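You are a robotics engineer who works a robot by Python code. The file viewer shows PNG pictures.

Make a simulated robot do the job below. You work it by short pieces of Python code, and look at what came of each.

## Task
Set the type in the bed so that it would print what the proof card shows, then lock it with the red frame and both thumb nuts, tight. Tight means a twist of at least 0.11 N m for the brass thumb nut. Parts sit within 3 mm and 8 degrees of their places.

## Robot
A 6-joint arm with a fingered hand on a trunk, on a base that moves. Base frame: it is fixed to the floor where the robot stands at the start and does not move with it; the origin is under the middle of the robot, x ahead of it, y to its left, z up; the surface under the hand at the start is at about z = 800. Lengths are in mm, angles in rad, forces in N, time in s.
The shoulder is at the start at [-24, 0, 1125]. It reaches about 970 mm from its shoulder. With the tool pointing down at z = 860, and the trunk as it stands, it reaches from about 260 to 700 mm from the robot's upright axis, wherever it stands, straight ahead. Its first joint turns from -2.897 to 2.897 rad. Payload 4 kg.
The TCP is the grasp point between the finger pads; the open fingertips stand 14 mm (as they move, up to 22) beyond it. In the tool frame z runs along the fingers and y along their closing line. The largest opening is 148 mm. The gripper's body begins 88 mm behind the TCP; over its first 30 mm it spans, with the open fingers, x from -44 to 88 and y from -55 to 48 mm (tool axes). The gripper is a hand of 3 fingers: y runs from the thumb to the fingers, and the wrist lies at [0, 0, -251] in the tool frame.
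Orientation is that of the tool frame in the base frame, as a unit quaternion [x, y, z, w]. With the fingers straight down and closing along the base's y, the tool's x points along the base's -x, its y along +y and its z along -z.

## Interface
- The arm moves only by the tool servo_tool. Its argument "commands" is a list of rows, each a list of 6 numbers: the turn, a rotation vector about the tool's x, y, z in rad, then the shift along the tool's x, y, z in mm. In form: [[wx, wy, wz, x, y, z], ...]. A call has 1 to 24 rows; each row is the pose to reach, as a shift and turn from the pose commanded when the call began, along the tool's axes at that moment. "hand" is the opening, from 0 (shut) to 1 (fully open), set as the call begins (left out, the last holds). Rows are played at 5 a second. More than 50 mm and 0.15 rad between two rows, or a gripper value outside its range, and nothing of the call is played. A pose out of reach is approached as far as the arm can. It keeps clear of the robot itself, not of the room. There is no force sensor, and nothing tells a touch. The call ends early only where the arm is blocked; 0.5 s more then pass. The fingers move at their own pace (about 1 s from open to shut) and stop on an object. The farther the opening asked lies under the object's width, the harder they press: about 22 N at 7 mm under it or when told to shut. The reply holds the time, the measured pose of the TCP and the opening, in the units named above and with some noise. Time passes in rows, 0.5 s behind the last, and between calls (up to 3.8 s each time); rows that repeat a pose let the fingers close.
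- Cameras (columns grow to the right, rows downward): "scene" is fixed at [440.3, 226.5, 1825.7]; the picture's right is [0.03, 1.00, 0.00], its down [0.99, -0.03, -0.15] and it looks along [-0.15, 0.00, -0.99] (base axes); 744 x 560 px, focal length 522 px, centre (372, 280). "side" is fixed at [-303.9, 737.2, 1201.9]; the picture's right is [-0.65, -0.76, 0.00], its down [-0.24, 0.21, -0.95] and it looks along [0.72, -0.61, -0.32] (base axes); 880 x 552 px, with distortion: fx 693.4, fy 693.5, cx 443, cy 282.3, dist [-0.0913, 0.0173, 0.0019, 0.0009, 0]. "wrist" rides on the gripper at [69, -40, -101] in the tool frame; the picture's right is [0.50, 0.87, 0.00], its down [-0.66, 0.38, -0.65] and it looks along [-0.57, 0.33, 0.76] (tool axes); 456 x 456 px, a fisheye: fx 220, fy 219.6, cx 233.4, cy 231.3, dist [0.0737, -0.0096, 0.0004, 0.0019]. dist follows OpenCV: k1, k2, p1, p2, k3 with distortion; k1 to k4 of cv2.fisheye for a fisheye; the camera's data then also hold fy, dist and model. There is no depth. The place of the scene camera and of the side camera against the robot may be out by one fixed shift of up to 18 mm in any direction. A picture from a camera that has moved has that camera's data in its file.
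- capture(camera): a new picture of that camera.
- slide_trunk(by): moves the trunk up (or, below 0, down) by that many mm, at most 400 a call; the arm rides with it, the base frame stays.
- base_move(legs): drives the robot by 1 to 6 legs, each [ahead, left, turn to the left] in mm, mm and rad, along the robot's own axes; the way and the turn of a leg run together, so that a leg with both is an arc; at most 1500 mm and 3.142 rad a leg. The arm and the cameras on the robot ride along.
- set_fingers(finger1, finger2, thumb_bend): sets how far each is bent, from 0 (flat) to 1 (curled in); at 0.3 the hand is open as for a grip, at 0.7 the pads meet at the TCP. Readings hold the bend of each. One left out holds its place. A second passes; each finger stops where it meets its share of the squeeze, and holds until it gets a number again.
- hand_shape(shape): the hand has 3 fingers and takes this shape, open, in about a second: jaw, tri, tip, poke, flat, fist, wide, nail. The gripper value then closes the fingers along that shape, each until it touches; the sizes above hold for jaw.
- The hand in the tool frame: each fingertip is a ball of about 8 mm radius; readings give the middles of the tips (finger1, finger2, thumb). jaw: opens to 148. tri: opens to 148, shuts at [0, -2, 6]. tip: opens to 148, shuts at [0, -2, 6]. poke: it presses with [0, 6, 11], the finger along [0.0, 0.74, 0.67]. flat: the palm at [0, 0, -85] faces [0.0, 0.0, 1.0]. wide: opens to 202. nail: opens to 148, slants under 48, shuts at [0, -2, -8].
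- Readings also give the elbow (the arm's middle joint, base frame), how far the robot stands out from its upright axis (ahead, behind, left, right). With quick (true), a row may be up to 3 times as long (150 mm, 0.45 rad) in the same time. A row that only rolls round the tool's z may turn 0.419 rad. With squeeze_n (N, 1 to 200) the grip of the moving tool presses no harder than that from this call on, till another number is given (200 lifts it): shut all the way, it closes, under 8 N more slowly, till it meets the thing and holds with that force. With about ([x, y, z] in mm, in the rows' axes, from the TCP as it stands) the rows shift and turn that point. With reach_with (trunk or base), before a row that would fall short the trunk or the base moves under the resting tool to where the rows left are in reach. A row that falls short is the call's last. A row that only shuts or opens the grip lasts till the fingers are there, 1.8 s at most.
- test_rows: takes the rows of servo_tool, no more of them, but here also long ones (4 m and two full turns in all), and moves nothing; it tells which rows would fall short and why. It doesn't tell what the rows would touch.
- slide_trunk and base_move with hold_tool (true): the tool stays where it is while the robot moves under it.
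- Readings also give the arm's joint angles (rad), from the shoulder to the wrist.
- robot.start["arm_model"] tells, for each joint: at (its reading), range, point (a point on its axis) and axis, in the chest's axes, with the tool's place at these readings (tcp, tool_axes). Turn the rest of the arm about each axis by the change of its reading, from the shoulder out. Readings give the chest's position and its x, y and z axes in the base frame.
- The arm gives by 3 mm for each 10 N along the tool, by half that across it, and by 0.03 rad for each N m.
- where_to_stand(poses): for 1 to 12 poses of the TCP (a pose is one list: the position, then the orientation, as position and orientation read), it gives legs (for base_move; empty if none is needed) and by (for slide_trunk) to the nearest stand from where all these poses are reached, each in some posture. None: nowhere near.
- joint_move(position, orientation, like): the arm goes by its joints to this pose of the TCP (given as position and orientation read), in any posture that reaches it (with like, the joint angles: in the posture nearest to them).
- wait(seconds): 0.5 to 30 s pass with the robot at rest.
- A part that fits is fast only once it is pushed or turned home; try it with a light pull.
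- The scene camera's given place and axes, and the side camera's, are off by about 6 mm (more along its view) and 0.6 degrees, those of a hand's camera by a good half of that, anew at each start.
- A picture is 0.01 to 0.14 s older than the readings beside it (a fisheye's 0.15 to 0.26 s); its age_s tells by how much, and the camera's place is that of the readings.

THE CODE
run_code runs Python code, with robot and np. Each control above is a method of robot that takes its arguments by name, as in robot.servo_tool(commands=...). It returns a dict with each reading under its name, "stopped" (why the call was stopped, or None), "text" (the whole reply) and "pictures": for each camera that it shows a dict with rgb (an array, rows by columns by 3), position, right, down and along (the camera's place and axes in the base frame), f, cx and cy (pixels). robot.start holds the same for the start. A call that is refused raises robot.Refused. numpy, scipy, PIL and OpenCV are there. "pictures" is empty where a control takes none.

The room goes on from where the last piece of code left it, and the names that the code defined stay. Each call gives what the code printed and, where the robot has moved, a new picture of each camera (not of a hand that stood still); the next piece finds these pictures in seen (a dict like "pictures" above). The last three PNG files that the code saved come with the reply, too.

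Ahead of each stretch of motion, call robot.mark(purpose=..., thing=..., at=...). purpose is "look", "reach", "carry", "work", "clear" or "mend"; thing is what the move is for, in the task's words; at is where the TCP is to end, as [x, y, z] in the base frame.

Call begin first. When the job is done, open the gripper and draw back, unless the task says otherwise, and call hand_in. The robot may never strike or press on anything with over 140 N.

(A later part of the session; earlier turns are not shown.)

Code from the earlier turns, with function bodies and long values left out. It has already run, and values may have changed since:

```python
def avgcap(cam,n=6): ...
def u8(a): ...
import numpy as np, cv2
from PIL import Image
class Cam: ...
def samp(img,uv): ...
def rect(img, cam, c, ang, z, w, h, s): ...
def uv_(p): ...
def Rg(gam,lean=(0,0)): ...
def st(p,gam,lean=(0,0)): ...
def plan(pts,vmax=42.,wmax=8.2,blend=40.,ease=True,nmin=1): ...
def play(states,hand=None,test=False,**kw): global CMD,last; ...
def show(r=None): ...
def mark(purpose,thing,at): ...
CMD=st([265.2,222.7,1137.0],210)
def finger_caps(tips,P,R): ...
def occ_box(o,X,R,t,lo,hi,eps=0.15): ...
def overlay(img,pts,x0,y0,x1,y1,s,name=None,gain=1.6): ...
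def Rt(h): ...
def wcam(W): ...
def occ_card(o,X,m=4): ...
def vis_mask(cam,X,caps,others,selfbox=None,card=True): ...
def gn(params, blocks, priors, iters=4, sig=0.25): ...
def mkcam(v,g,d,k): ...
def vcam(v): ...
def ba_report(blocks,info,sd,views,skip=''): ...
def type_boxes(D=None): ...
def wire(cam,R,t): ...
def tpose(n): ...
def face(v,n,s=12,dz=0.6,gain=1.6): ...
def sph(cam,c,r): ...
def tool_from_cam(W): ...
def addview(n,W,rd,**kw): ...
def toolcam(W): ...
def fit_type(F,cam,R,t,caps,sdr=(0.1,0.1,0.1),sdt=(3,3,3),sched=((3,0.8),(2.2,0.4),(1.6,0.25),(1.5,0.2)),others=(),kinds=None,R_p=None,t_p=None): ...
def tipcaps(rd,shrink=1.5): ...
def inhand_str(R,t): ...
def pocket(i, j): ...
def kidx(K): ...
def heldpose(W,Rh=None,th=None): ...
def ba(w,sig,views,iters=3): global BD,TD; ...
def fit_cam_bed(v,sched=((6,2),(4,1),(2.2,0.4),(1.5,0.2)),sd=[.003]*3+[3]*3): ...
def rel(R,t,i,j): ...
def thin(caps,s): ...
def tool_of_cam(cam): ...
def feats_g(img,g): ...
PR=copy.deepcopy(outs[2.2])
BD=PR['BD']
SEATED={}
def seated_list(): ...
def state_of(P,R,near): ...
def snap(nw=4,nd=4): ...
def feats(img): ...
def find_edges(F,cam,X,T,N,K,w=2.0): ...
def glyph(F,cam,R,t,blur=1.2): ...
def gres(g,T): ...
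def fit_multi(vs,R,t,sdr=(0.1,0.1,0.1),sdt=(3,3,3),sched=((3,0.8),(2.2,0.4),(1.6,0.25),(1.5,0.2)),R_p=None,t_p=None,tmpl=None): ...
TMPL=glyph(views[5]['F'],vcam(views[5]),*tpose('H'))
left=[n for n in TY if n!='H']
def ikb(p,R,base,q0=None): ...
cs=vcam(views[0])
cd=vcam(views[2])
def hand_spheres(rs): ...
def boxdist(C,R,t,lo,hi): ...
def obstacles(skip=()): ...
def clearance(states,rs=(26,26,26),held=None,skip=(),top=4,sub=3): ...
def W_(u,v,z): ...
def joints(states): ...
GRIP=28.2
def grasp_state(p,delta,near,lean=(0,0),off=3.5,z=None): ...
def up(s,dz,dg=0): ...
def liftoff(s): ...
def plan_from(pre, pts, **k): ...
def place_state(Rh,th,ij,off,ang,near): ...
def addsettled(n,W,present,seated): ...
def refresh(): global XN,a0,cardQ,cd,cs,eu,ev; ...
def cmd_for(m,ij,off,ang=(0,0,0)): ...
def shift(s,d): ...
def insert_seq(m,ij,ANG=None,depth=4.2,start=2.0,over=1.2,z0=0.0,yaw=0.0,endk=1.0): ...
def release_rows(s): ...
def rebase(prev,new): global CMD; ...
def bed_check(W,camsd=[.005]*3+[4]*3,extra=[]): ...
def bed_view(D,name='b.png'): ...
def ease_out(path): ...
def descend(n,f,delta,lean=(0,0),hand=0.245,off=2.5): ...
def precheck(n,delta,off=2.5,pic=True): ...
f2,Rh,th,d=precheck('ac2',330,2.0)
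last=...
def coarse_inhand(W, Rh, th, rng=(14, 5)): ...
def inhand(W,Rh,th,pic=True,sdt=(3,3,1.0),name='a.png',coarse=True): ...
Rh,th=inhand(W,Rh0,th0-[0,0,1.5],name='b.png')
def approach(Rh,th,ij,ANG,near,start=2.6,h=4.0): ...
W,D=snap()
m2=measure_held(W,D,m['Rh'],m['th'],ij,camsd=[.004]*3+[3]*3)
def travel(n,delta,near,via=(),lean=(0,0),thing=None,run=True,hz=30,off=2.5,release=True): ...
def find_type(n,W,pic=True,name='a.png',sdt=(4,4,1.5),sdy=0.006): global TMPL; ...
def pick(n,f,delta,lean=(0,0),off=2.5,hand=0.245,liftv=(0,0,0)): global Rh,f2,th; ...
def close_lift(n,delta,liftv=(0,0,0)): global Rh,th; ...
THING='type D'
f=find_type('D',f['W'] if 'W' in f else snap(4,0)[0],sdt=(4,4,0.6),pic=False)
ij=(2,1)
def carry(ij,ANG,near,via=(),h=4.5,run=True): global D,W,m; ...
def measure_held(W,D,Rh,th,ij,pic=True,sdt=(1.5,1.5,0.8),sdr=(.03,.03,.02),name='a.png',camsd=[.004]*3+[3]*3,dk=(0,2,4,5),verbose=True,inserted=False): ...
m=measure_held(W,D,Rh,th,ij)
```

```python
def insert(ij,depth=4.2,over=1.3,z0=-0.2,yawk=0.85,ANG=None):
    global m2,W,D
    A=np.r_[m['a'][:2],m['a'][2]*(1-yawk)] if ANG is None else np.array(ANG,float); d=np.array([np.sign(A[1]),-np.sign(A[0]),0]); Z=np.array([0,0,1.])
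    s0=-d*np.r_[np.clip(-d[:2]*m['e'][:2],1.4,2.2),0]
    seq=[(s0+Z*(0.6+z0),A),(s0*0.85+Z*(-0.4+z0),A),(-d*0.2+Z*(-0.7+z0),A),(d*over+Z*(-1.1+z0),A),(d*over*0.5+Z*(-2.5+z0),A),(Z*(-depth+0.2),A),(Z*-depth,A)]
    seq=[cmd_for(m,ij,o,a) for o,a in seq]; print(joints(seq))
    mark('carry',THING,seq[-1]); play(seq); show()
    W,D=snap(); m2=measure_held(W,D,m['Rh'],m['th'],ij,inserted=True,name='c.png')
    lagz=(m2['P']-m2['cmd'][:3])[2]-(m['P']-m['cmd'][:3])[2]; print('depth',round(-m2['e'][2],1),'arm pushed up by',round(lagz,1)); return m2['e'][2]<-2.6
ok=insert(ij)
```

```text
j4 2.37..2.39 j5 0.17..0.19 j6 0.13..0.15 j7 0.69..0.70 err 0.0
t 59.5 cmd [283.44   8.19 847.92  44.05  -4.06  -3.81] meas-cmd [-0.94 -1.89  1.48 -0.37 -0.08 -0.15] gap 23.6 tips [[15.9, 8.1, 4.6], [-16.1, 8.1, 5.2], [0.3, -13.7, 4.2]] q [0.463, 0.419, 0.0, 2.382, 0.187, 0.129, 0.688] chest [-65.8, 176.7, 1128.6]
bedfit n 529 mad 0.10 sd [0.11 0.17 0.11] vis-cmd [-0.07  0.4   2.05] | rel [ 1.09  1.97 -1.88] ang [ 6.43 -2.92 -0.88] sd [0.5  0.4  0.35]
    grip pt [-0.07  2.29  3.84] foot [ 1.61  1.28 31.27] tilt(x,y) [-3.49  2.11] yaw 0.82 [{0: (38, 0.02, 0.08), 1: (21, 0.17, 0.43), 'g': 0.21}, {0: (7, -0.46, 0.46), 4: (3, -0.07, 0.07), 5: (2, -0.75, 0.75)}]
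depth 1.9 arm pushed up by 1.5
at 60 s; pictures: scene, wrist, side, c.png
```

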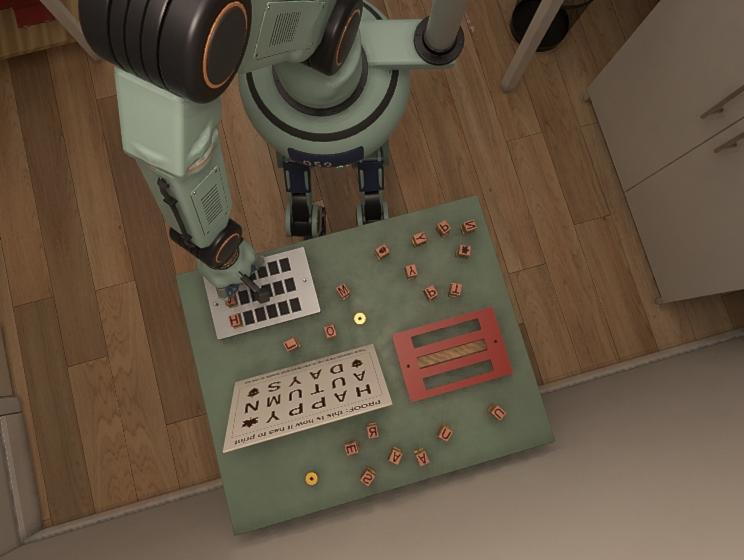

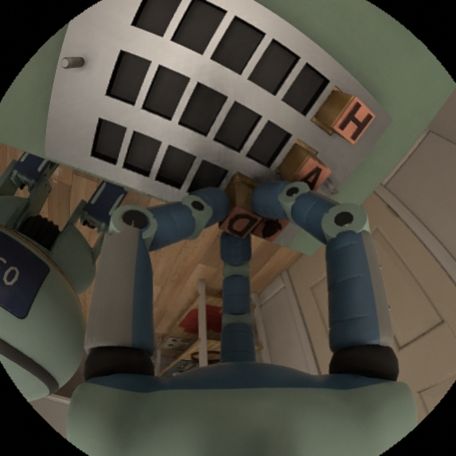

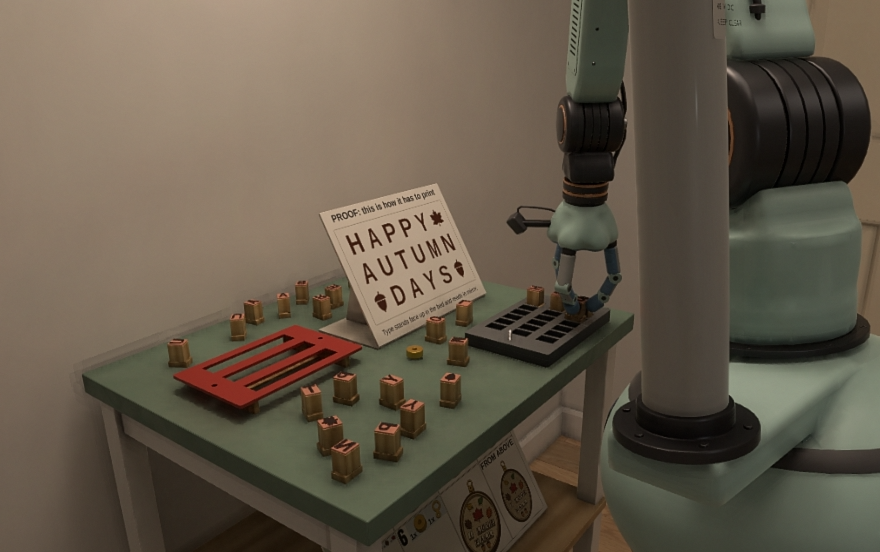

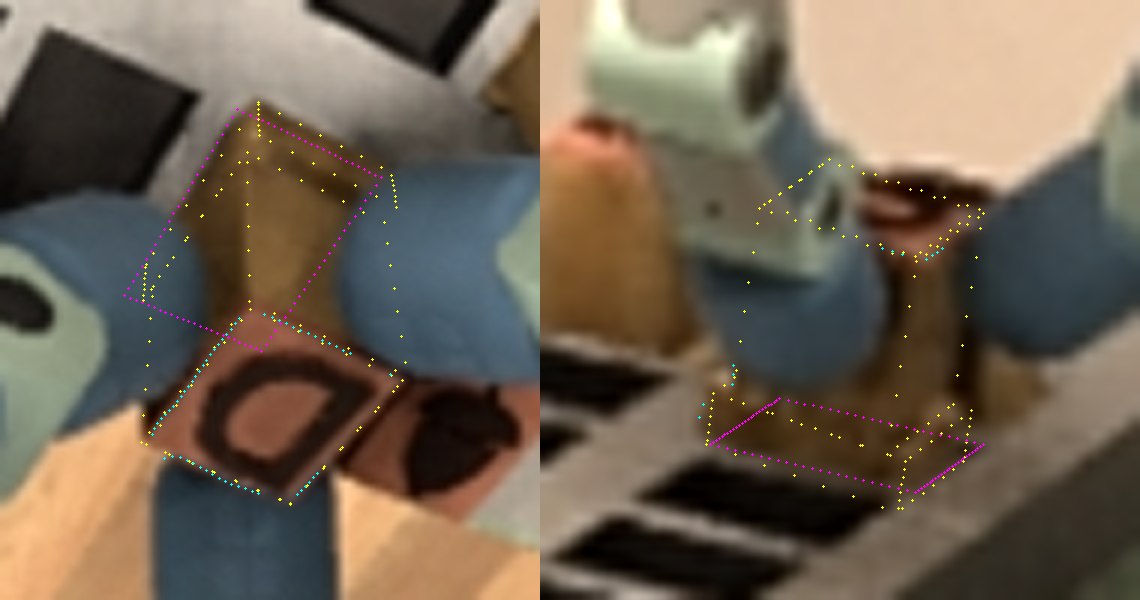

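```python
A=np.r_[m['a'][:2],m['a'][2]*0.15]
def finish(seq,ij):
    global m2,W,D
    play([cmd_for(m,ij,o,a) for o,a in seq]); show()
    W,D=snap(); m2=measure_held(W,D,m['Rh'],m['th'],ij,inserted=True,name='c.png')
    lagz=(m2['P']-m2['cmd'][:3])[2]-(m['P']-m['cmd'][:3])[2]; print('depth',round(-m2['e'][2],1),'arm pushed up by',round(lagz,1)); return m2['e'][2]<-2.6
mark('mend',THING,CMD)
ok=finish([([-0.3,-0.4,-1.0],A),([-0.8,-1.6,-0.4],A),([-1.0,-2.2,-0.6],A),([-0.9,-1.9,-1.8],A),([-0.5,-1.2,-3.2],A),([-0.3,-0.6,-4.1],A),([-0.3,-0.6,-4.2],A)],ij)
```

```text
t 61.1 cmd [282.79   8.33 847.92  44.05  -4.06  -3.81] meas-cmd [-0.09 -1.23  1.18 -0.37 -0.21 -0.05] gap 22.9 tips [[16.9, 7.8, 5.4], [-16.1, 8.1, 5.2], [0.2, -15.0, 3.7]] q [0.463, 0.421, 0.0, 2.384, 0.19, 0.126, 0.684] chest [-65.6, 176.8, 1128.6]
bedfit n 522 mad 0.12 sd [0.11 0.16 0.11] vis-cmd [-0.63  0.4   0.26] | rel [ 0.34  0.13 -3.73] ang [ 2.95 -3.37  1.25] sd [0.51 0.43 0.35]
    grip pt [0.88 1.8  3.79] foot [ 0.95  1.01 31.27] tilt(x,y) [-0.16  1.66] yaw -1.51 [{0: (37, 0.14, 0.15), 1: (25, 0.04, 0.35), 'g': 0.19}, {0: (7, -0.01, 0.26), 4: (3, -0.17, 0.17), 5: (1, -0.11, 0.11)}]
depth 3.7 arm pushed up by -0.3
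at 61 s; pictures: scene, wrist, side, c.png
```

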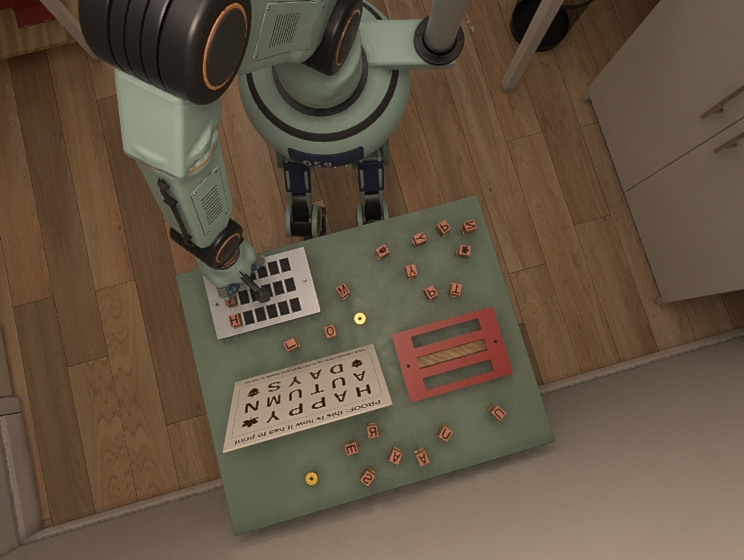

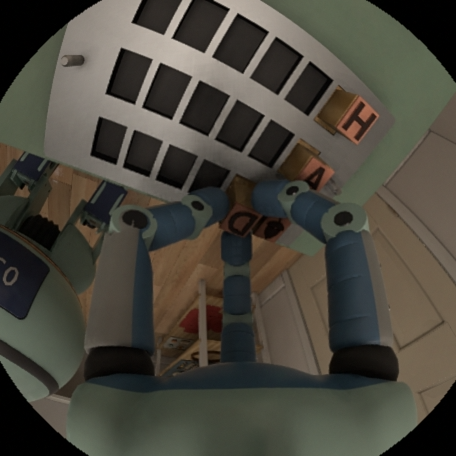

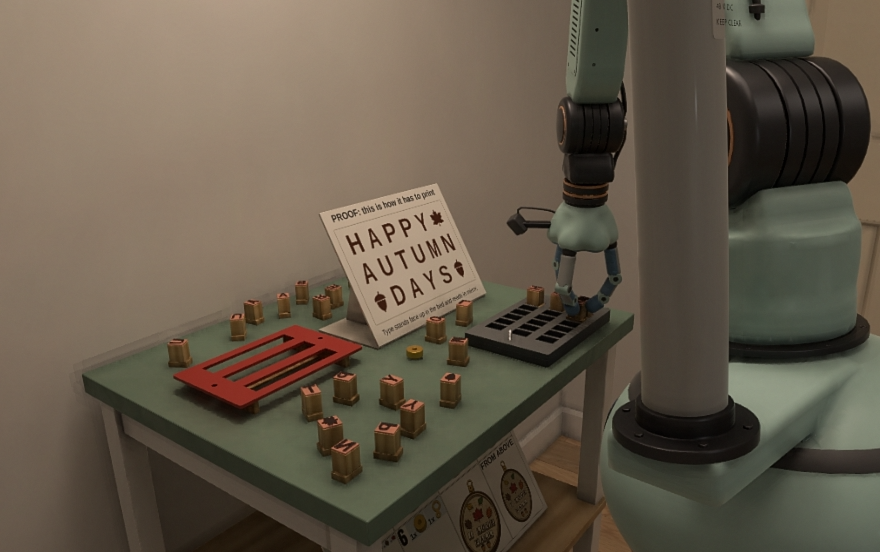

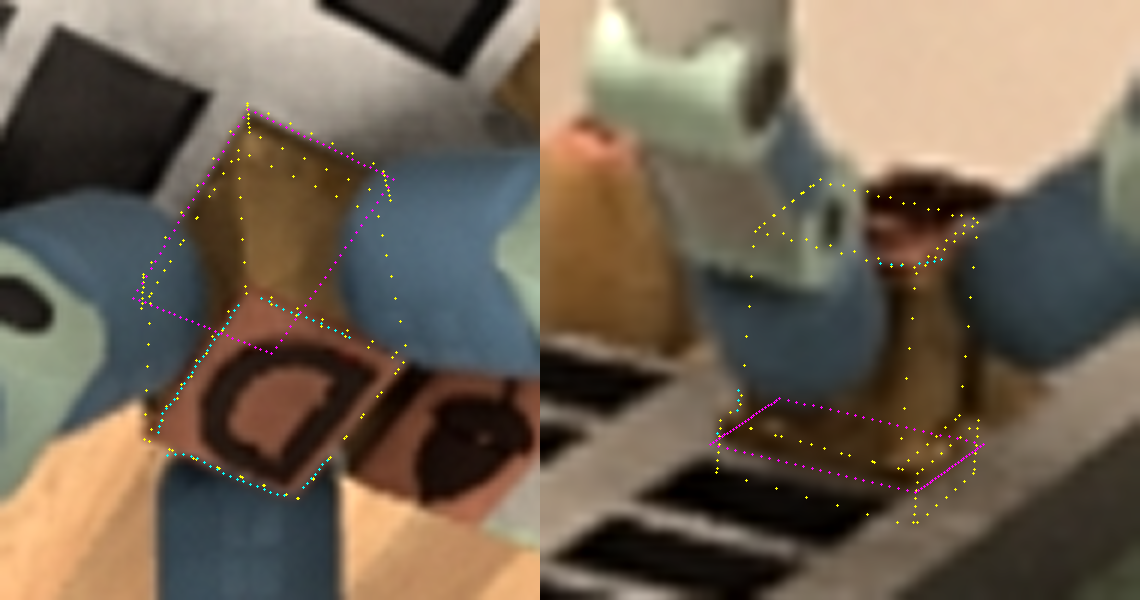

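```python
SEATED[ij]='D'
def lean_to(dirdeg,deg):  # lean the wrist towards this direction
    a=np.radians(dirdeg); return (-np.sin(a)*deg,np.cos(a)*deg)
L=lean_to(194,3); print(Rg(170,L)[:,2])
via=[st(W_(-235,450,893),125),st(W_(-240,620,890),165,L)]
travel('A1',150,171,via=via,lean=L,run=False)
gs=grasp_state(PR['t_A1'],150,171,L,off=2.5); print(clearance([up(gs,30),gs],skip=['A1','table'],top=4),clearance([up(gs,30),gs],rs=(25,)*3,skip=['A1','table'],top=4))
```

```text
[ 0.05  0.01 -1.  ]
A1 24 [('wall', (11.0, 21.0, 30)), ('(2, 1)', (15.2, 0.0, 0)), ('(2, 0)', (15.8, 0.0, 0)), ('A1', (17.1, 21.0, 38))] j4 0.99..2.38 j5 -0.09..0.19 j6 0.13..1.00 j7 -0.63..0.71 err 0.0 | grasp [('U2', (6.9, 1.0, 5)), ('A2', (8.4, 1.0, 41))]
[('U2', (6.9, 1.0, 5)), ('A2', (8.4, 1.0, 41)), ('wall', (8.8, 0.0, 30)), ('R', (40.4, 1.0, 46))] [('U2', (7.2, 1.0, 5)), ('A2', (8.4, 1.0, 41)), ('wall', (9.3, 0.0, 30)), ('R', (40.9, 1.0, 46))]
at 61 s; pictures: none, as the robot has not moved
```

```python
import linecache
S_=avgcap('scene',3); D=avgcap('side',3); W=avgcap('wrist',3)
Image.fromarray(u8(S_['rgb'])).resize((1488,1120),Image.BICUBIC).save('a.png')
Image.fromarray(u8(D['rgb'])).resize((1760,1104),Image.BICUBIC).save('b.png')
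Image.fromarray(u8(W['rgb']*1.5)).resize((912,912),Image.BICUBIC).save('c.png')
print(CMD,left,SEATED.keys(),last['fingertips'],last['opening'] if 'opening' in last else last.keys())
```

```text
[282.79   8.33 847.92  44.05  -4.06  -3.81] ['M', 'Y1', 'Y2', 'P1', 'P2', 'T', 'leaf', 'N', 'ac1', 'U1', 'U2', 'A1', 'A2', 'S', 'L', 'O', 'R', 'E'] dict_keys([(0, 0), (1, 0), (2, 0), (2, 1)]) [[16.9, 7.8, 5.4], [-16.1, 8.1, 5.2], [0.2, -15.0, 3.7]] dict_keys(['stopped', 'text', 'clock', 'position', 'orientation', 'finger_gap', 'shape', 'bend', 'fingertips', 'joint angles', 'elbow', "joints allow a turn about the tool's z of", 'trunk travel left (down, up)', 'robot x, y, heading', 'stands out', 'chest position', 'chest axes', 'pictures'])
at 61 s; pictures: a.png, b.png, c.png
```

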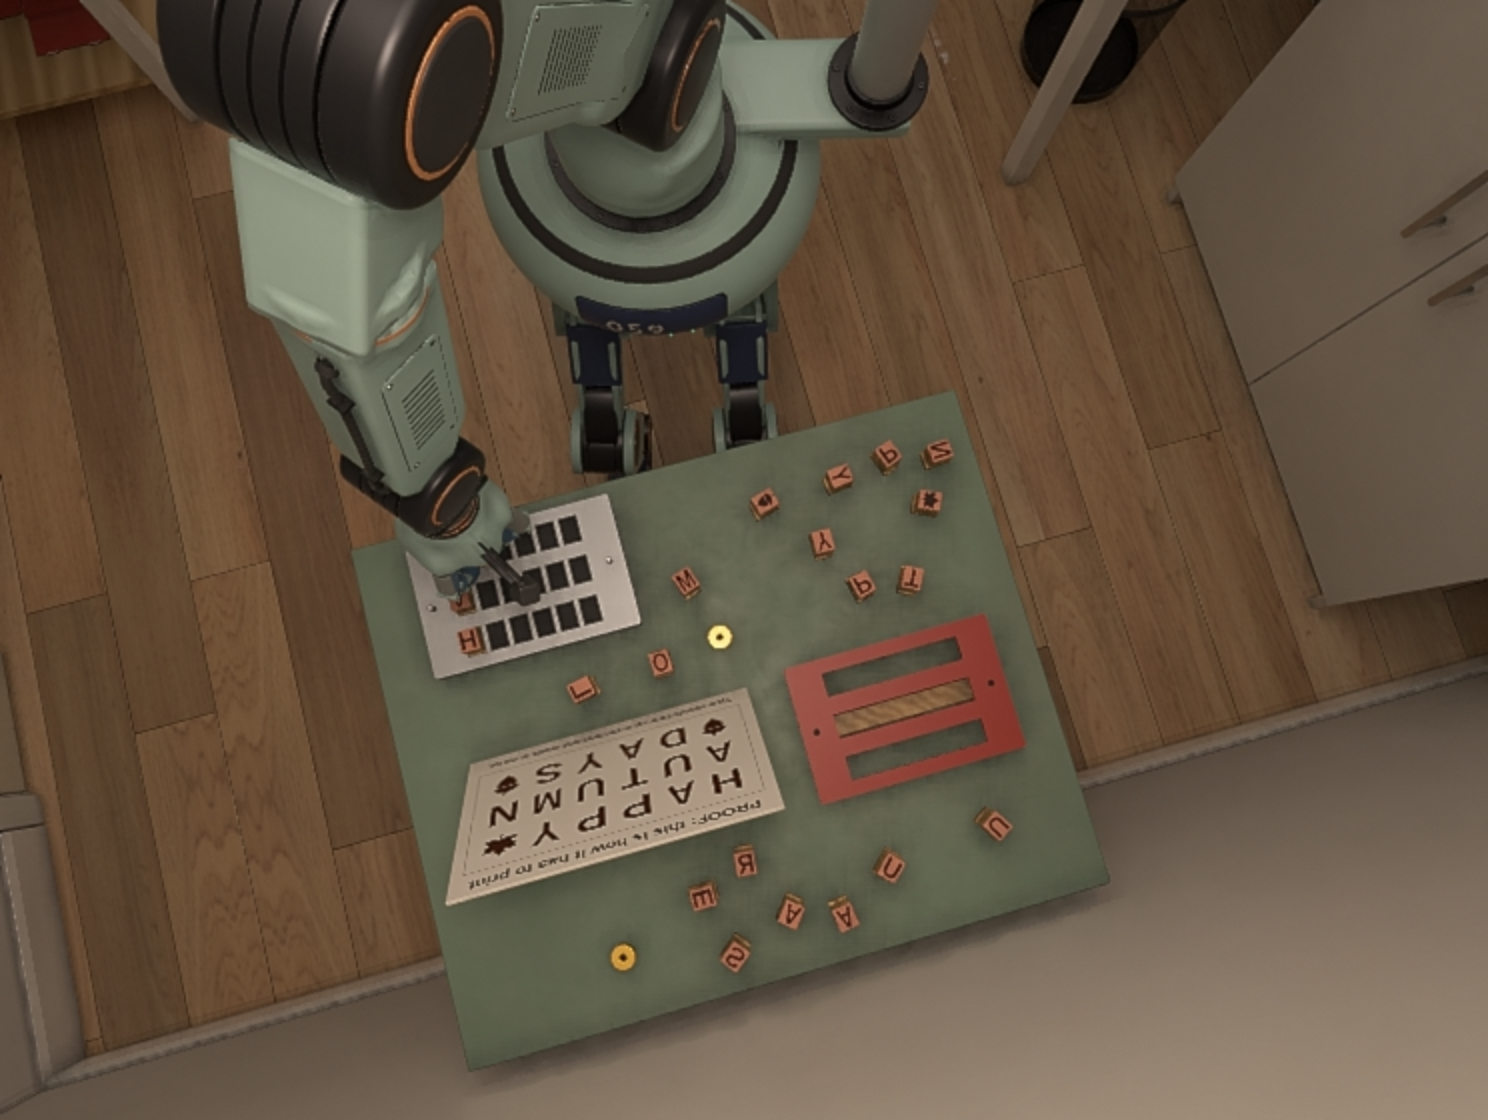

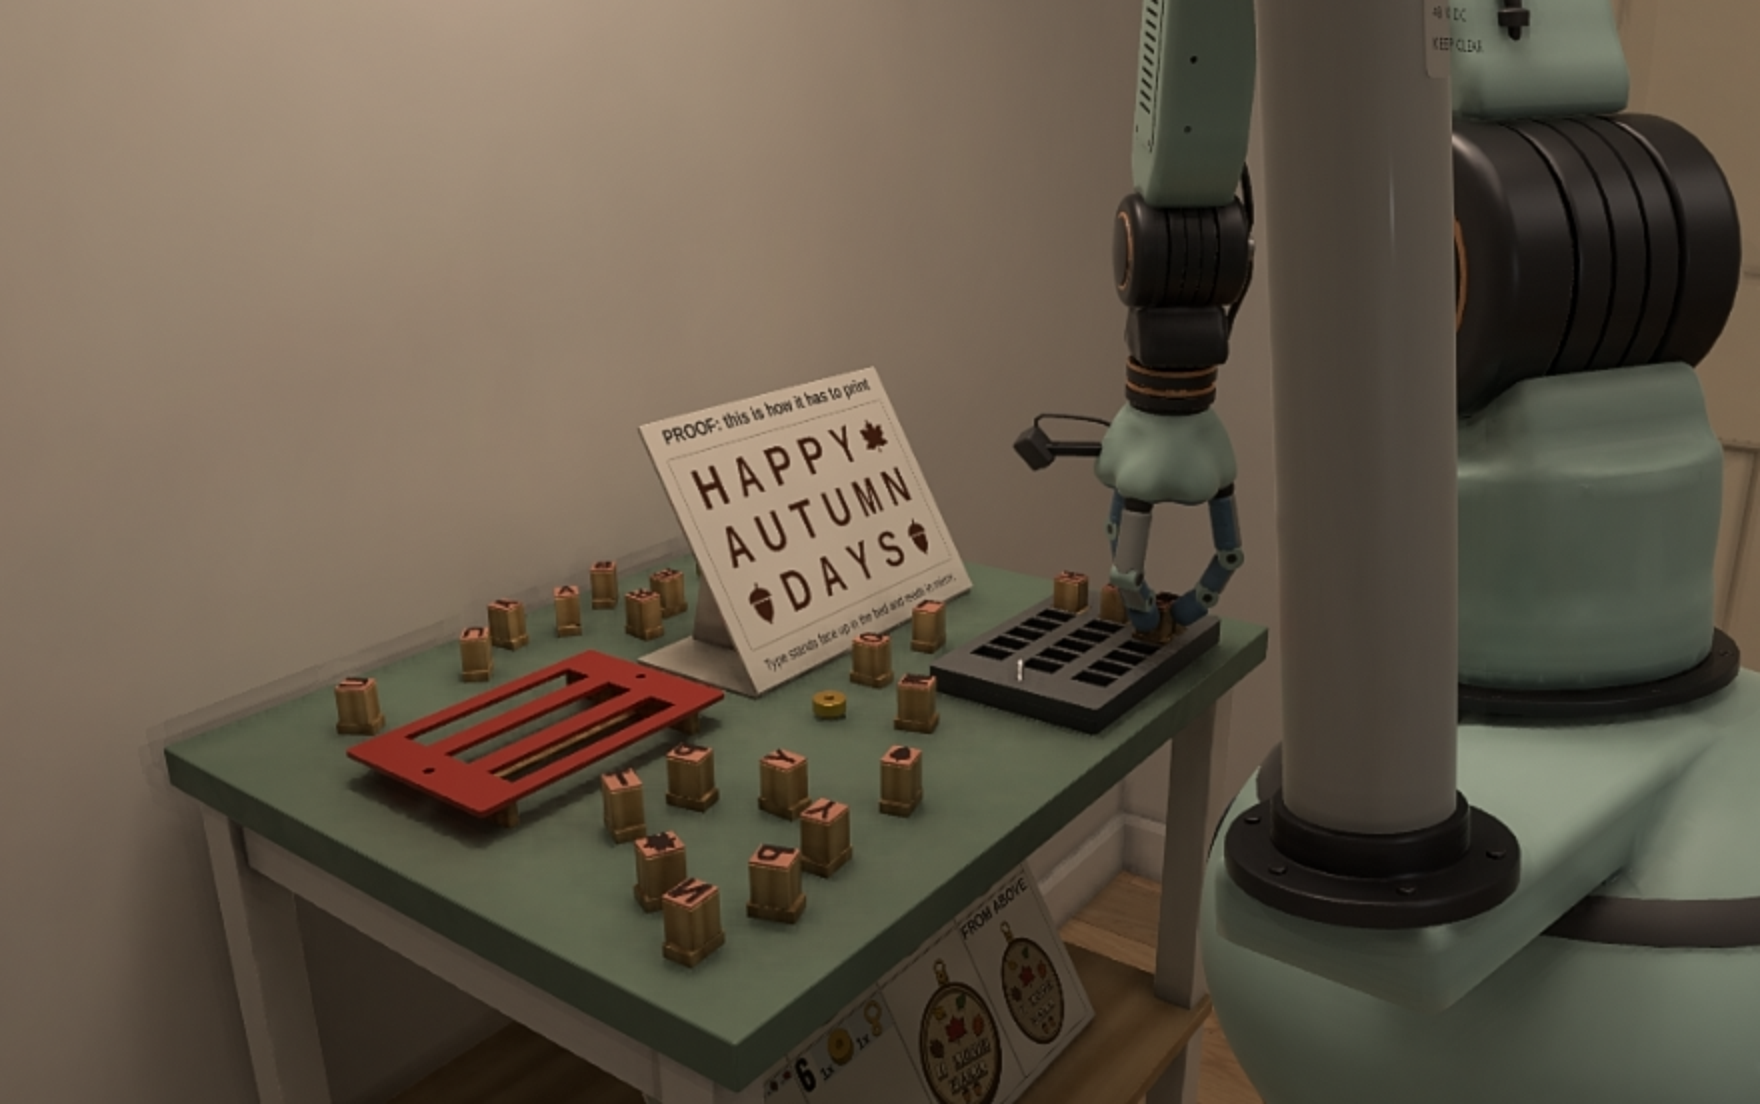

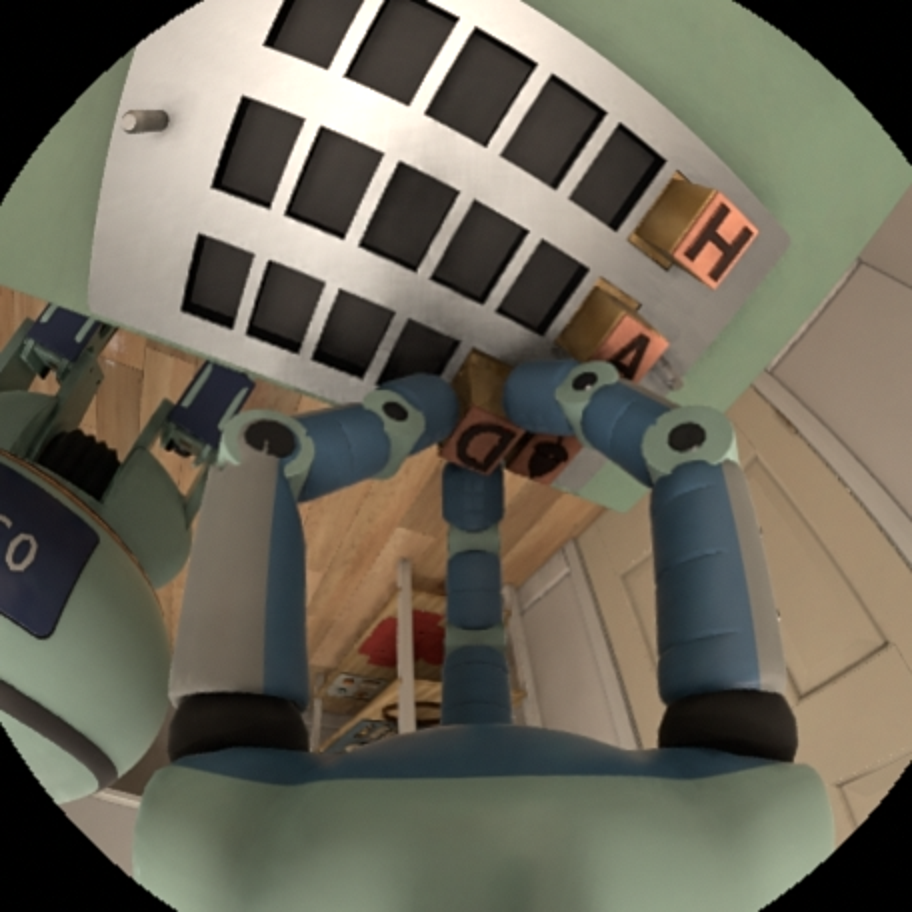

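```python
def approach(Rh,th,ij,ANG,near,start=2.4,h=4.0):
    ANG=np.array(ANG,float); d=np.array([np.sign(ANG[1]),-np.sign(ANG[0]),0]); Z=np.array([0,0,1.])
    nb=(ij[0],ij[1]+int(d[0])) in SEATED
    def P(s,z):
        o=-d*s
        if nb: o[0]=-d[0]*(1.8+(s-start)*0.3)
        return place_state(Rh,th,ij,o+Z*z,ANG,near)
    return P(start+3.5,38),[P(start+3.0,h+11),P(start+1.2,h+3),P(start+0.1,h+0.2),P(start,h)]
def insert(ij,depth=4.2,z0=0.0,yawk=0.85,ANG=None,over=2.0):
    A=np.r_[m['a'][:2],m['a'][2]*(1-yawk)] if ANG is None else np.array(ANG,float); d=np.array([np.sign(A[1]),-np.sign(A[0]),0]); Z=np.array([0,0,1.])
    s0=-d*np.r_[np.clip(-d[:2]*m['e'][:2],1.4,2.2),0]
    seq=[s0+Z*(0.8+z0),0.7*s0+Z*(0.1+z0),Z*z0,0.75*over*d+Z*(z0-0.2),over*d+Z*(z0-0.6),0.8*over*d+Z*(z0-1.8),0.4*over*d-Z*3.2,0.15*over*d-Z*(depth-0.1),0.15*over*d-Z*depth]
    print(joints([cmd_for(m,ij,o,A) for o in seq])); mark('carry',THING,cmd_for(m,ij,seq[-1],A))
    ok=finish([(o,A) for o in seq],ij)
    if ok: SEATED[ij]=True
    return ok
print(SEATED)
import inspect
L=lean_to(194,3); via=[st(W_(-235,450,893),125),st(W_(-240,620,890),165,L)]; THING='type A'
travel('A1',150,171,via=via,lean=L,run=False)
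```

```text
{(0, 0): 'H', (1, 0): 'A', (2, 0): 'ac', (2, 1): 'D'}
A1 24 [('wall', (11.0, 21.0, 30)), ('(2, 1)', (15.2, 0.0, 0)), ('(2, 0)', (15.8, 0.0, 0)), ('A1', (17.1, 21.0, 38))] j4 0.99..2.38 j5 -0.09..0.19 j6 0.13..1.00 j7 -0.63..0.71 err 0.0 | grasp [('U2', (6.9, 1.0, 5)), ('A2', (8.4, 1.0, 41))]
at 61 s; pictures: none, as the robot has not moved
```

```python
f=travel('A1',150,171,via=via,lean=L)
```

```text
A1 24 [('wall', (11.0, 21.0, 30)), ('(2, 1)', (15.2, 0.0, 0)), ('(2, 0)', (15.8, 0.0, 0)), ('A1', (17.1, 21.0, 38))] j4 0.99..2.38 j5 -0.09..0.19 j6 0.13..1.00 j7 -0.63..0.71 err 0.0 | grasp [('U2', (6.9, 1.0, 5)), ('A2', (8.4, 1.0, 41))]
t 66.4 cmd [625.2  345.65 864.71 171.43   0.73  -2.91] meas-cmd [ 1.7  -1.95  0.39 -0.33  0.16 -0.08] gap 27.5 tips [[18.7, 11.1, 5.7], [-18.3, 10.0, 4.9], [0.2, -21.1, 6.2]] q [-0.248, 0.979, 0.0, 0.995, -0.033, 0.984, -0.634] chest [-65.5, 176.8, 1128.6]
A1 found vs map [ 3.63 -1.62 -1.07] 0.04 {0: (20, -0.32, 0.32), 1: (35, 0.39, 0.39), 2: (52, 0.18, 0.2), 4: (60, 0.04, 0.09), 5: (10, -0.13, 0.25)} | vis tool-cmd [ 1.78 -2.9   0.82]
at 66 s; pictures: scene, wrist, side, a.png, b.png
```

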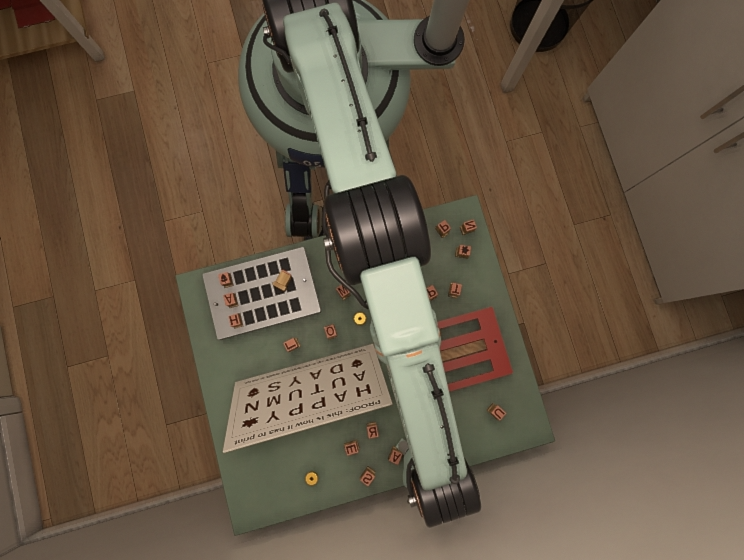

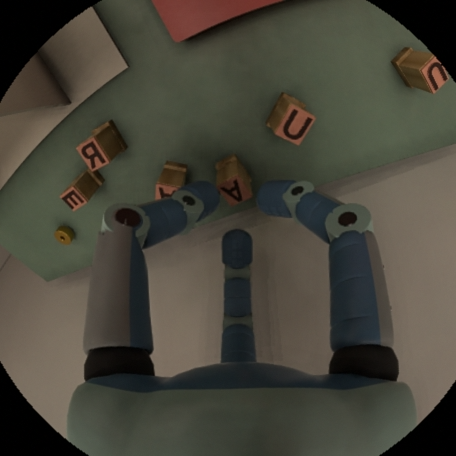

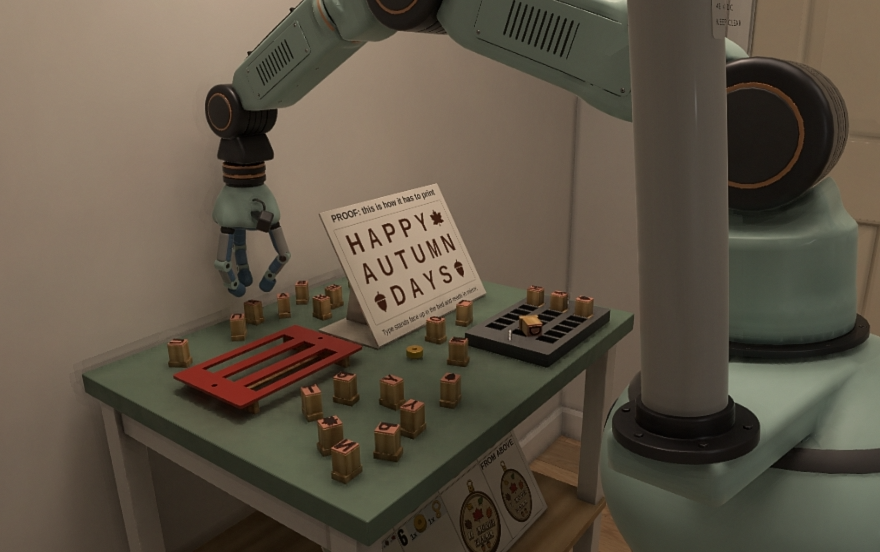

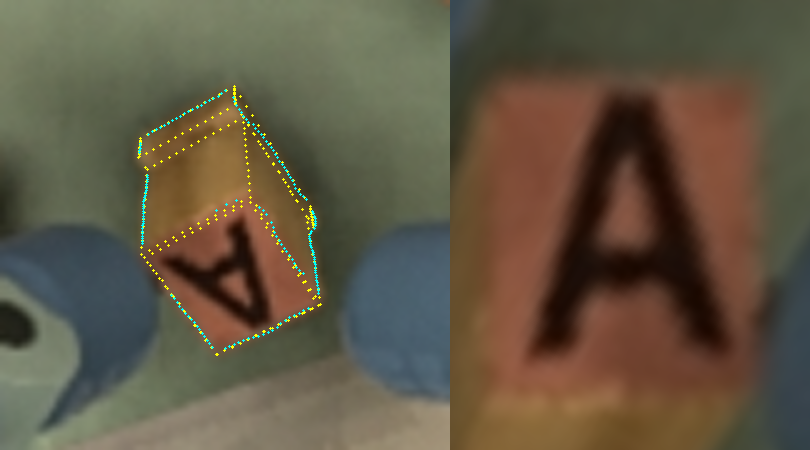

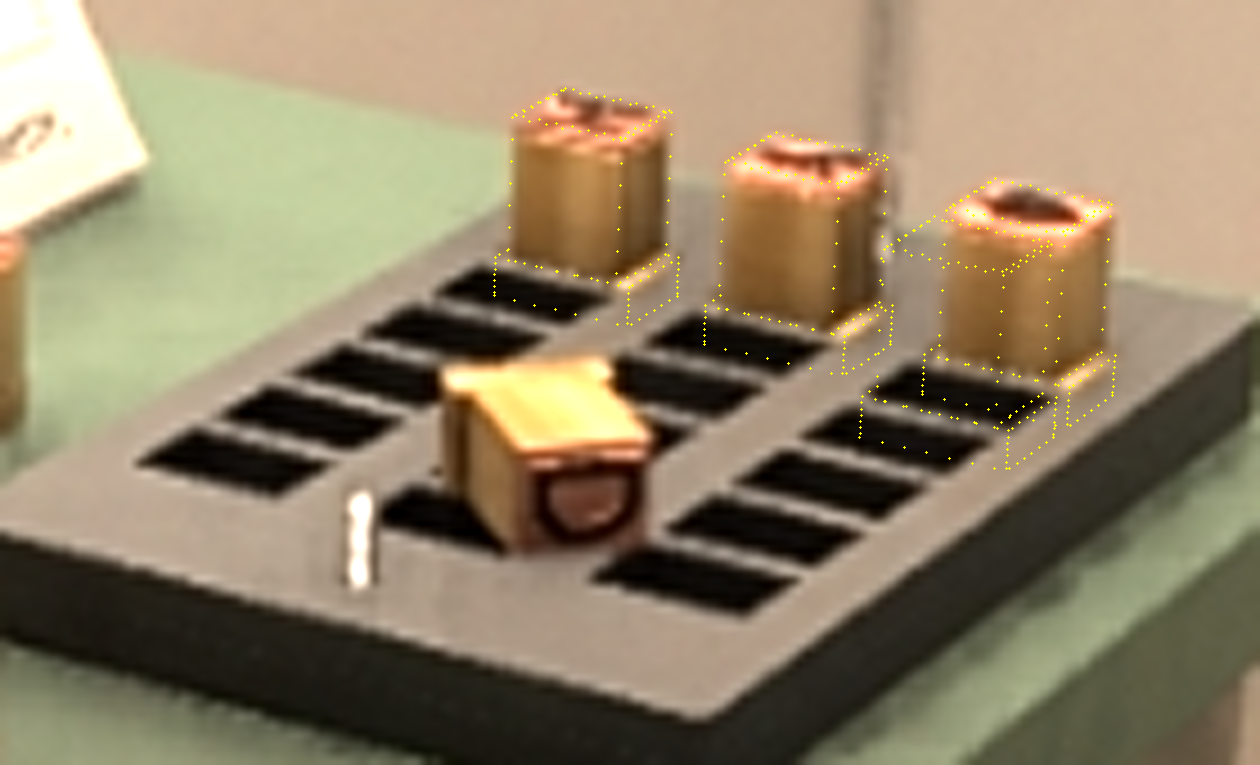

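```python
del SEATED[(2,1)]
REL=0.215
ok=pick('A1',f,150,lean=L)
```

```text
descend clearance [('wall', (6.7, 4.0, 30)), ('U2', (6.8, 4.0, 5)), ('A2', (7.5, 4.0, 42))]
A1 found vs map [ 3.08 -0.81 -1.55] 0.22 {0: (43, -0.11, 0.13), 1: (43, 0.18, 0.21), 2: (46, 0.16, 0.18), 4: (29, -0.02, 0.3), 5: (10, -0.04, 0.18)} | vis tool-cmd [ 1.57 -1.89  0.55]
grip pt [-1.91 -1.74  7.78] foot [-1.07 -3.01 35.24] tilt(x,y) [-1.75  2.65] yaw 120.10 | miss [-0.35 -0.19 -1.1  -0.11]
t 69.7 cmd [627.05 346.92 873.1  171.6    0.73  -2.91] meas-cmd [-2.05 -1.72  2.6  -0.03  0.28 -0.11] gap 21.1 tips [[12.2, 6.6, 4.8], [-16.8, 9.9, 5.5], [0.1, -18.4, 6.1]] q [-0.253, 0.967, 0.0, 0.991, -0.035, 0.998, -0.635] chest [-65.6, 176.9, 1128.6]
offset 2.6 hand 0.06
coarse 0.96 (6, 5, array([-1. ,  2.5,  0. ]))
in hand grip pt [-2.22  0.9   7.06] foot [-0.32  0.24 34.49] tilt(x,y) [-3.96  1.37] yaw 116.58 {0: (28, -0.12, 0.16), 1: (29, -1.04, 1.04), 2: (44, 0.01, 0.08), 'g': 0.2} [0.23, 0.23, 0.23]
at 70 s; pictures: scene, wrist, side, a.png, b.png
```

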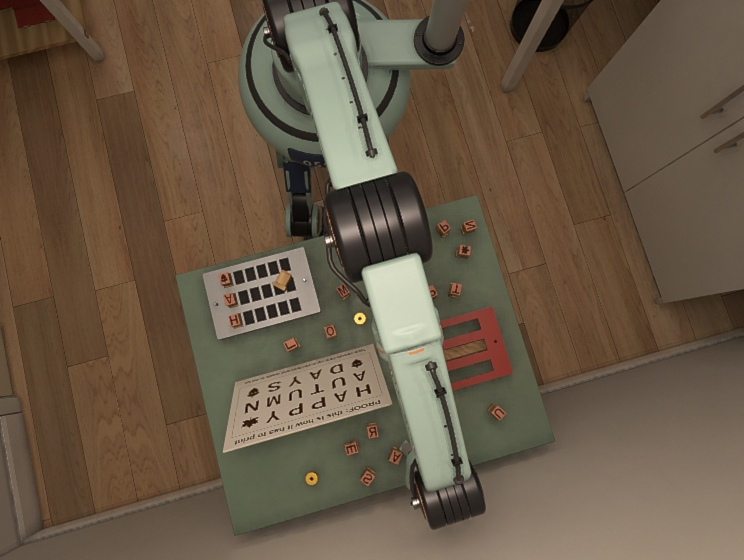

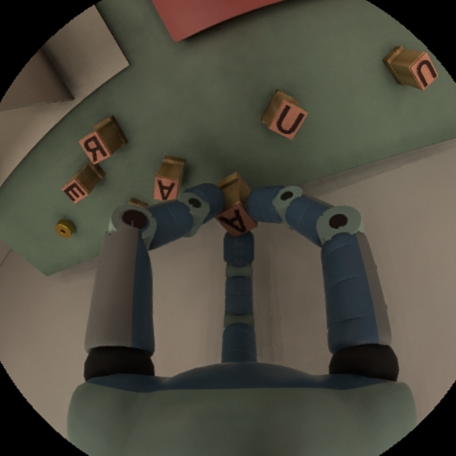

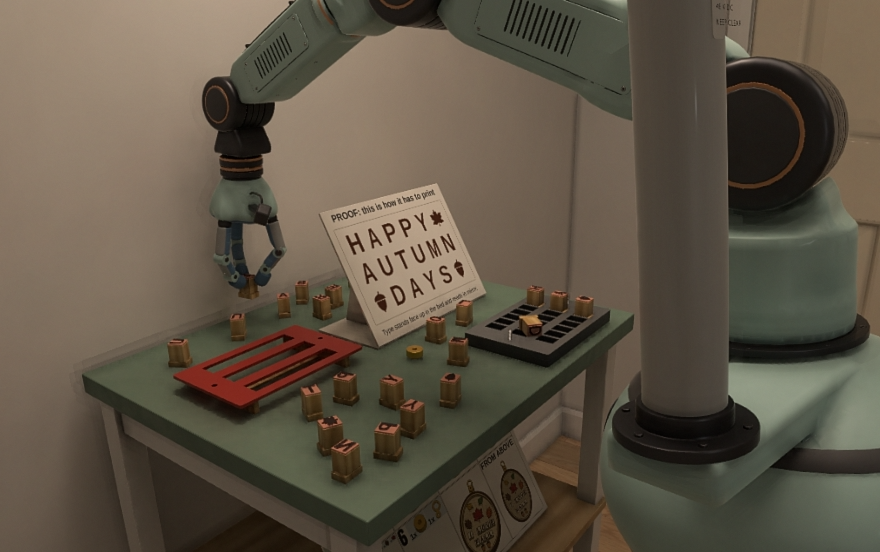

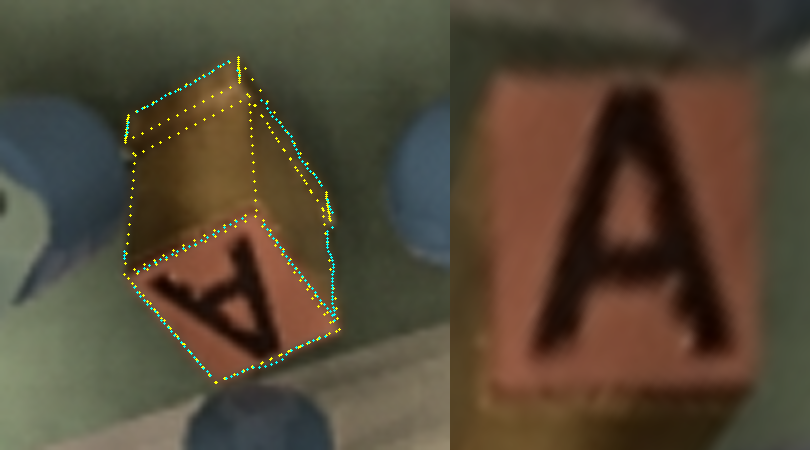

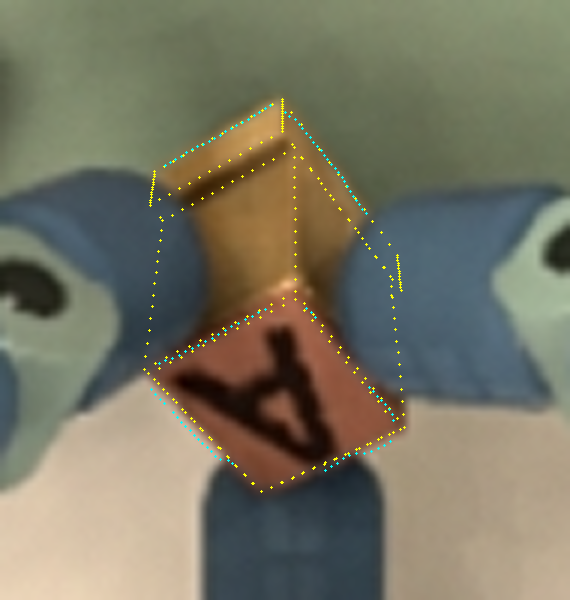

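```python
S_=avgcap('scene',8); D=avgcap('side',8)
zb=PR['BED'][2]
def lyingR(psi):
    z=np.array([np.cos(psi),np.sin(psi),0]); x=np.array([0,0,1.]); return np.array([x,np.cross(z,x),z]).T
# corners of the upper face in the side picture (from the 9x crop)
px=lambda a,b:np.array([470+a/9-0.5,275+b/9-0.5])
c=[cd.onz(px(*p),zb+18) for p in [(443,370),(608,358),(520,452),(652,440)]]
print(np.round(c,1)); foot=(c[0]+c[1])/2; top=(c[2]+c[3])/2; psi=np.arctan2(*(top-foot)[[1,0]]); print(np.degrees(psi),np.linalg.norm(top-foot))
RD=lyingR(psi); tD=foot-[0,0,9]
vs=[dict(F=feats(D['rgb']),cam=cd,caps=[],g='d',others=[]),dict(F=feats(S_['rgb']),cam=cs,caps=[],g='s',others=[],ws=0.6)]
print([k for k in PR if k.startswith('EB')])
R1,t1,o,s=fit_multi(vs,RD,tD,sdr=(.15,.01,.01),sdt=(0.3,3,3))
print(t1,np.degrees(np.arctan2(R1[1,2],R1[0,2])),[x['rep'] for x in o],s)
c1=cd.proj(t1+R1[:,2]*16).astype(int); c2=cs.proj(t1+R1[:,2]*16).astype(int)
i1=overlay(D['rgb'],[(wire(cd,R1,t1),(0,255,255))],c1[0]-20,c1[1]-20,c1[0]+20,c1[1]+20,16,gain=1.5)
i2=overlay(S_['rgb'],[(wire(cs,R1,t1),(0,255,255))],c2[0]-20,c2[1]-20,c2[0]+20,c2[1]+20,16,gain=1.2)
Image.fromarray(np.hstack([i1,i2])).save('a.png'); print(uv_(t1),uv_(t1+R1[:,2]*33),uv_(PR['BED'][:3]))
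```

```text
[[315.5  93.6 838.9]
 [302.4  70.7 838.9]
 [284.6 109.1 838.9]
 [275.   90.8 838.9]]
148.6032182752195 34.15759278117233
['EBs', 'EBd', 'EBw']
[308.87  82.77 829.93] 149.68389629050915 [{0: (2, 0.06, 1.09), 1: (7, 0.52, 0.77), 2: (32, -0.03, 0.1), 4: (34, 0.25, 0.26), 5: (5, 0.31, 0.6)}, {0: (17, 0.06, 0.99), 2: (22, -0.05, 0.12), 4: (15, 0.02, 0.17), 5: (3, 0.12, 0.12)}] [0.01 0.01 0.01 0.16 0.21 0.22]
[ -5.21 319.73] [-28.29 296.14] [ 29.63 318.12]
at 70 s; pictures: a.png
```

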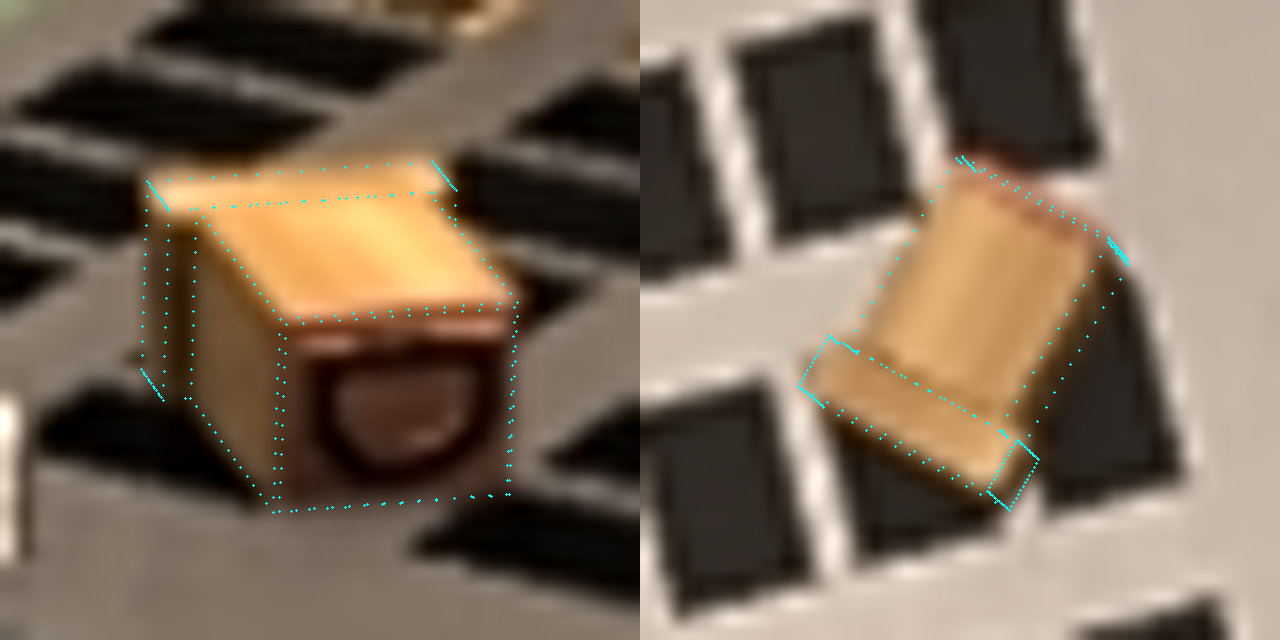

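```python
RDl,tDl=R1.copy(),t1.copy(); EXTRA=[(RDl,tDl)]
def seated_list(): return [(Rt(PR['BED'][3]),pocket(i,j)-[0,0,7]) for (i,j) in SEATED]+EXTRA
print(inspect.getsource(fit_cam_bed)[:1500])
via=[st(W_(-225,640,893),168,L),st(W_(-240,560,897),165),st(W_(-215,420,900),164),st(W_(-60,350,900),164)]
carry((0,1),[-3.5,-4,0],164,via=via,run=False)
```

```text
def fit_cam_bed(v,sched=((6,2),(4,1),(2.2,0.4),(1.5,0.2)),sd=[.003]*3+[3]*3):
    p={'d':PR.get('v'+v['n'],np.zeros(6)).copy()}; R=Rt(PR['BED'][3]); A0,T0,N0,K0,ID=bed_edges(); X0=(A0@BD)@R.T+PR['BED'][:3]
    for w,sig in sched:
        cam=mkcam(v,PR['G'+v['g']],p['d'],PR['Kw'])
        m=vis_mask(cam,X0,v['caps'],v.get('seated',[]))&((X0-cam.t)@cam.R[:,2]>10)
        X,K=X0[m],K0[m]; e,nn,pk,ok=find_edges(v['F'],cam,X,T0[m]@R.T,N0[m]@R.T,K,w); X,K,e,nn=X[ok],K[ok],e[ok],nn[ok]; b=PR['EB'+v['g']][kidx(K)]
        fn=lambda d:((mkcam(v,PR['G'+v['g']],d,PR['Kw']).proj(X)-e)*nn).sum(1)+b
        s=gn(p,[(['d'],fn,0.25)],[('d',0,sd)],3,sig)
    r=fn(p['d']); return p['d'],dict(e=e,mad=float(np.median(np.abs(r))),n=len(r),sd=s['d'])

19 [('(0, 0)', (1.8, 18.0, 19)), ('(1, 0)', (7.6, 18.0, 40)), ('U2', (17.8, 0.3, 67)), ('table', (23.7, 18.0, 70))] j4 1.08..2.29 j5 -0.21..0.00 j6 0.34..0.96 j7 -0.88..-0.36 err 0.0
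at 70 s; pictures: none, as the robot has not moved
```

```python
carry((0,1),[-3.5,-4,0],164,via=via)
```

```text
19 [('(0, 0)', (1.8, 18.0, 19)), ('(1, 0)', (7.6, 18.0, 40)), ('U2', (17.8, 0.3, 67)), ('table', (23.7, 18.0, 70))] j4 1.08..2.29 j5 -0.21..0.00 j6 0.34..0.96 j7 -0.88..-0.36 err 0.0
t 73.9 cmd [359.76  27.3  859.65 160.92  -6.83  -1.21] meas-cmd [-1.76 -3.6   0.25 -0.15  0.31 -0.09] gap 22.0 tips [[11.6, 7.4, 3.2], [-16.3, 10.7, 4.6], [0.1, -18.4, 6.1]] q [0.305, 0.469, 0.0, 2.155, -0.188, 0.34, -0.84] chest [-65.6, 176.8, 1128.6]
bedfit n 524 mad 0.08 sd [0.12 0.18 0.11] vis-cmd [-1.03 -1.18  0.36] | rel [ 2.97 -2.03  5.06] ang [-1.19 -3.2  -2.51] sd [0.17 0.23 0.43]
    grip pt [-3.1   1.08  6.87] foot [-1.31  1.43 34.31] tilt(x,y) [-3.75 -0.74] yaw 119.12 [{0: (28, -0.11, 0.22), 1: (16, -0.4, 0.4), 2: (1, -0.73, 0.73), 6: (4, -0.67, 0.67), 7: (33, 0.05, 0.11), 'g': 0.23}, {0: (8, 0.63, 0.63), 4: (5, 0.1, 0.19), 5: (3, 0.29, 0.29)}]
at 74 s; pictures: scene, wrist, side, a.png
```

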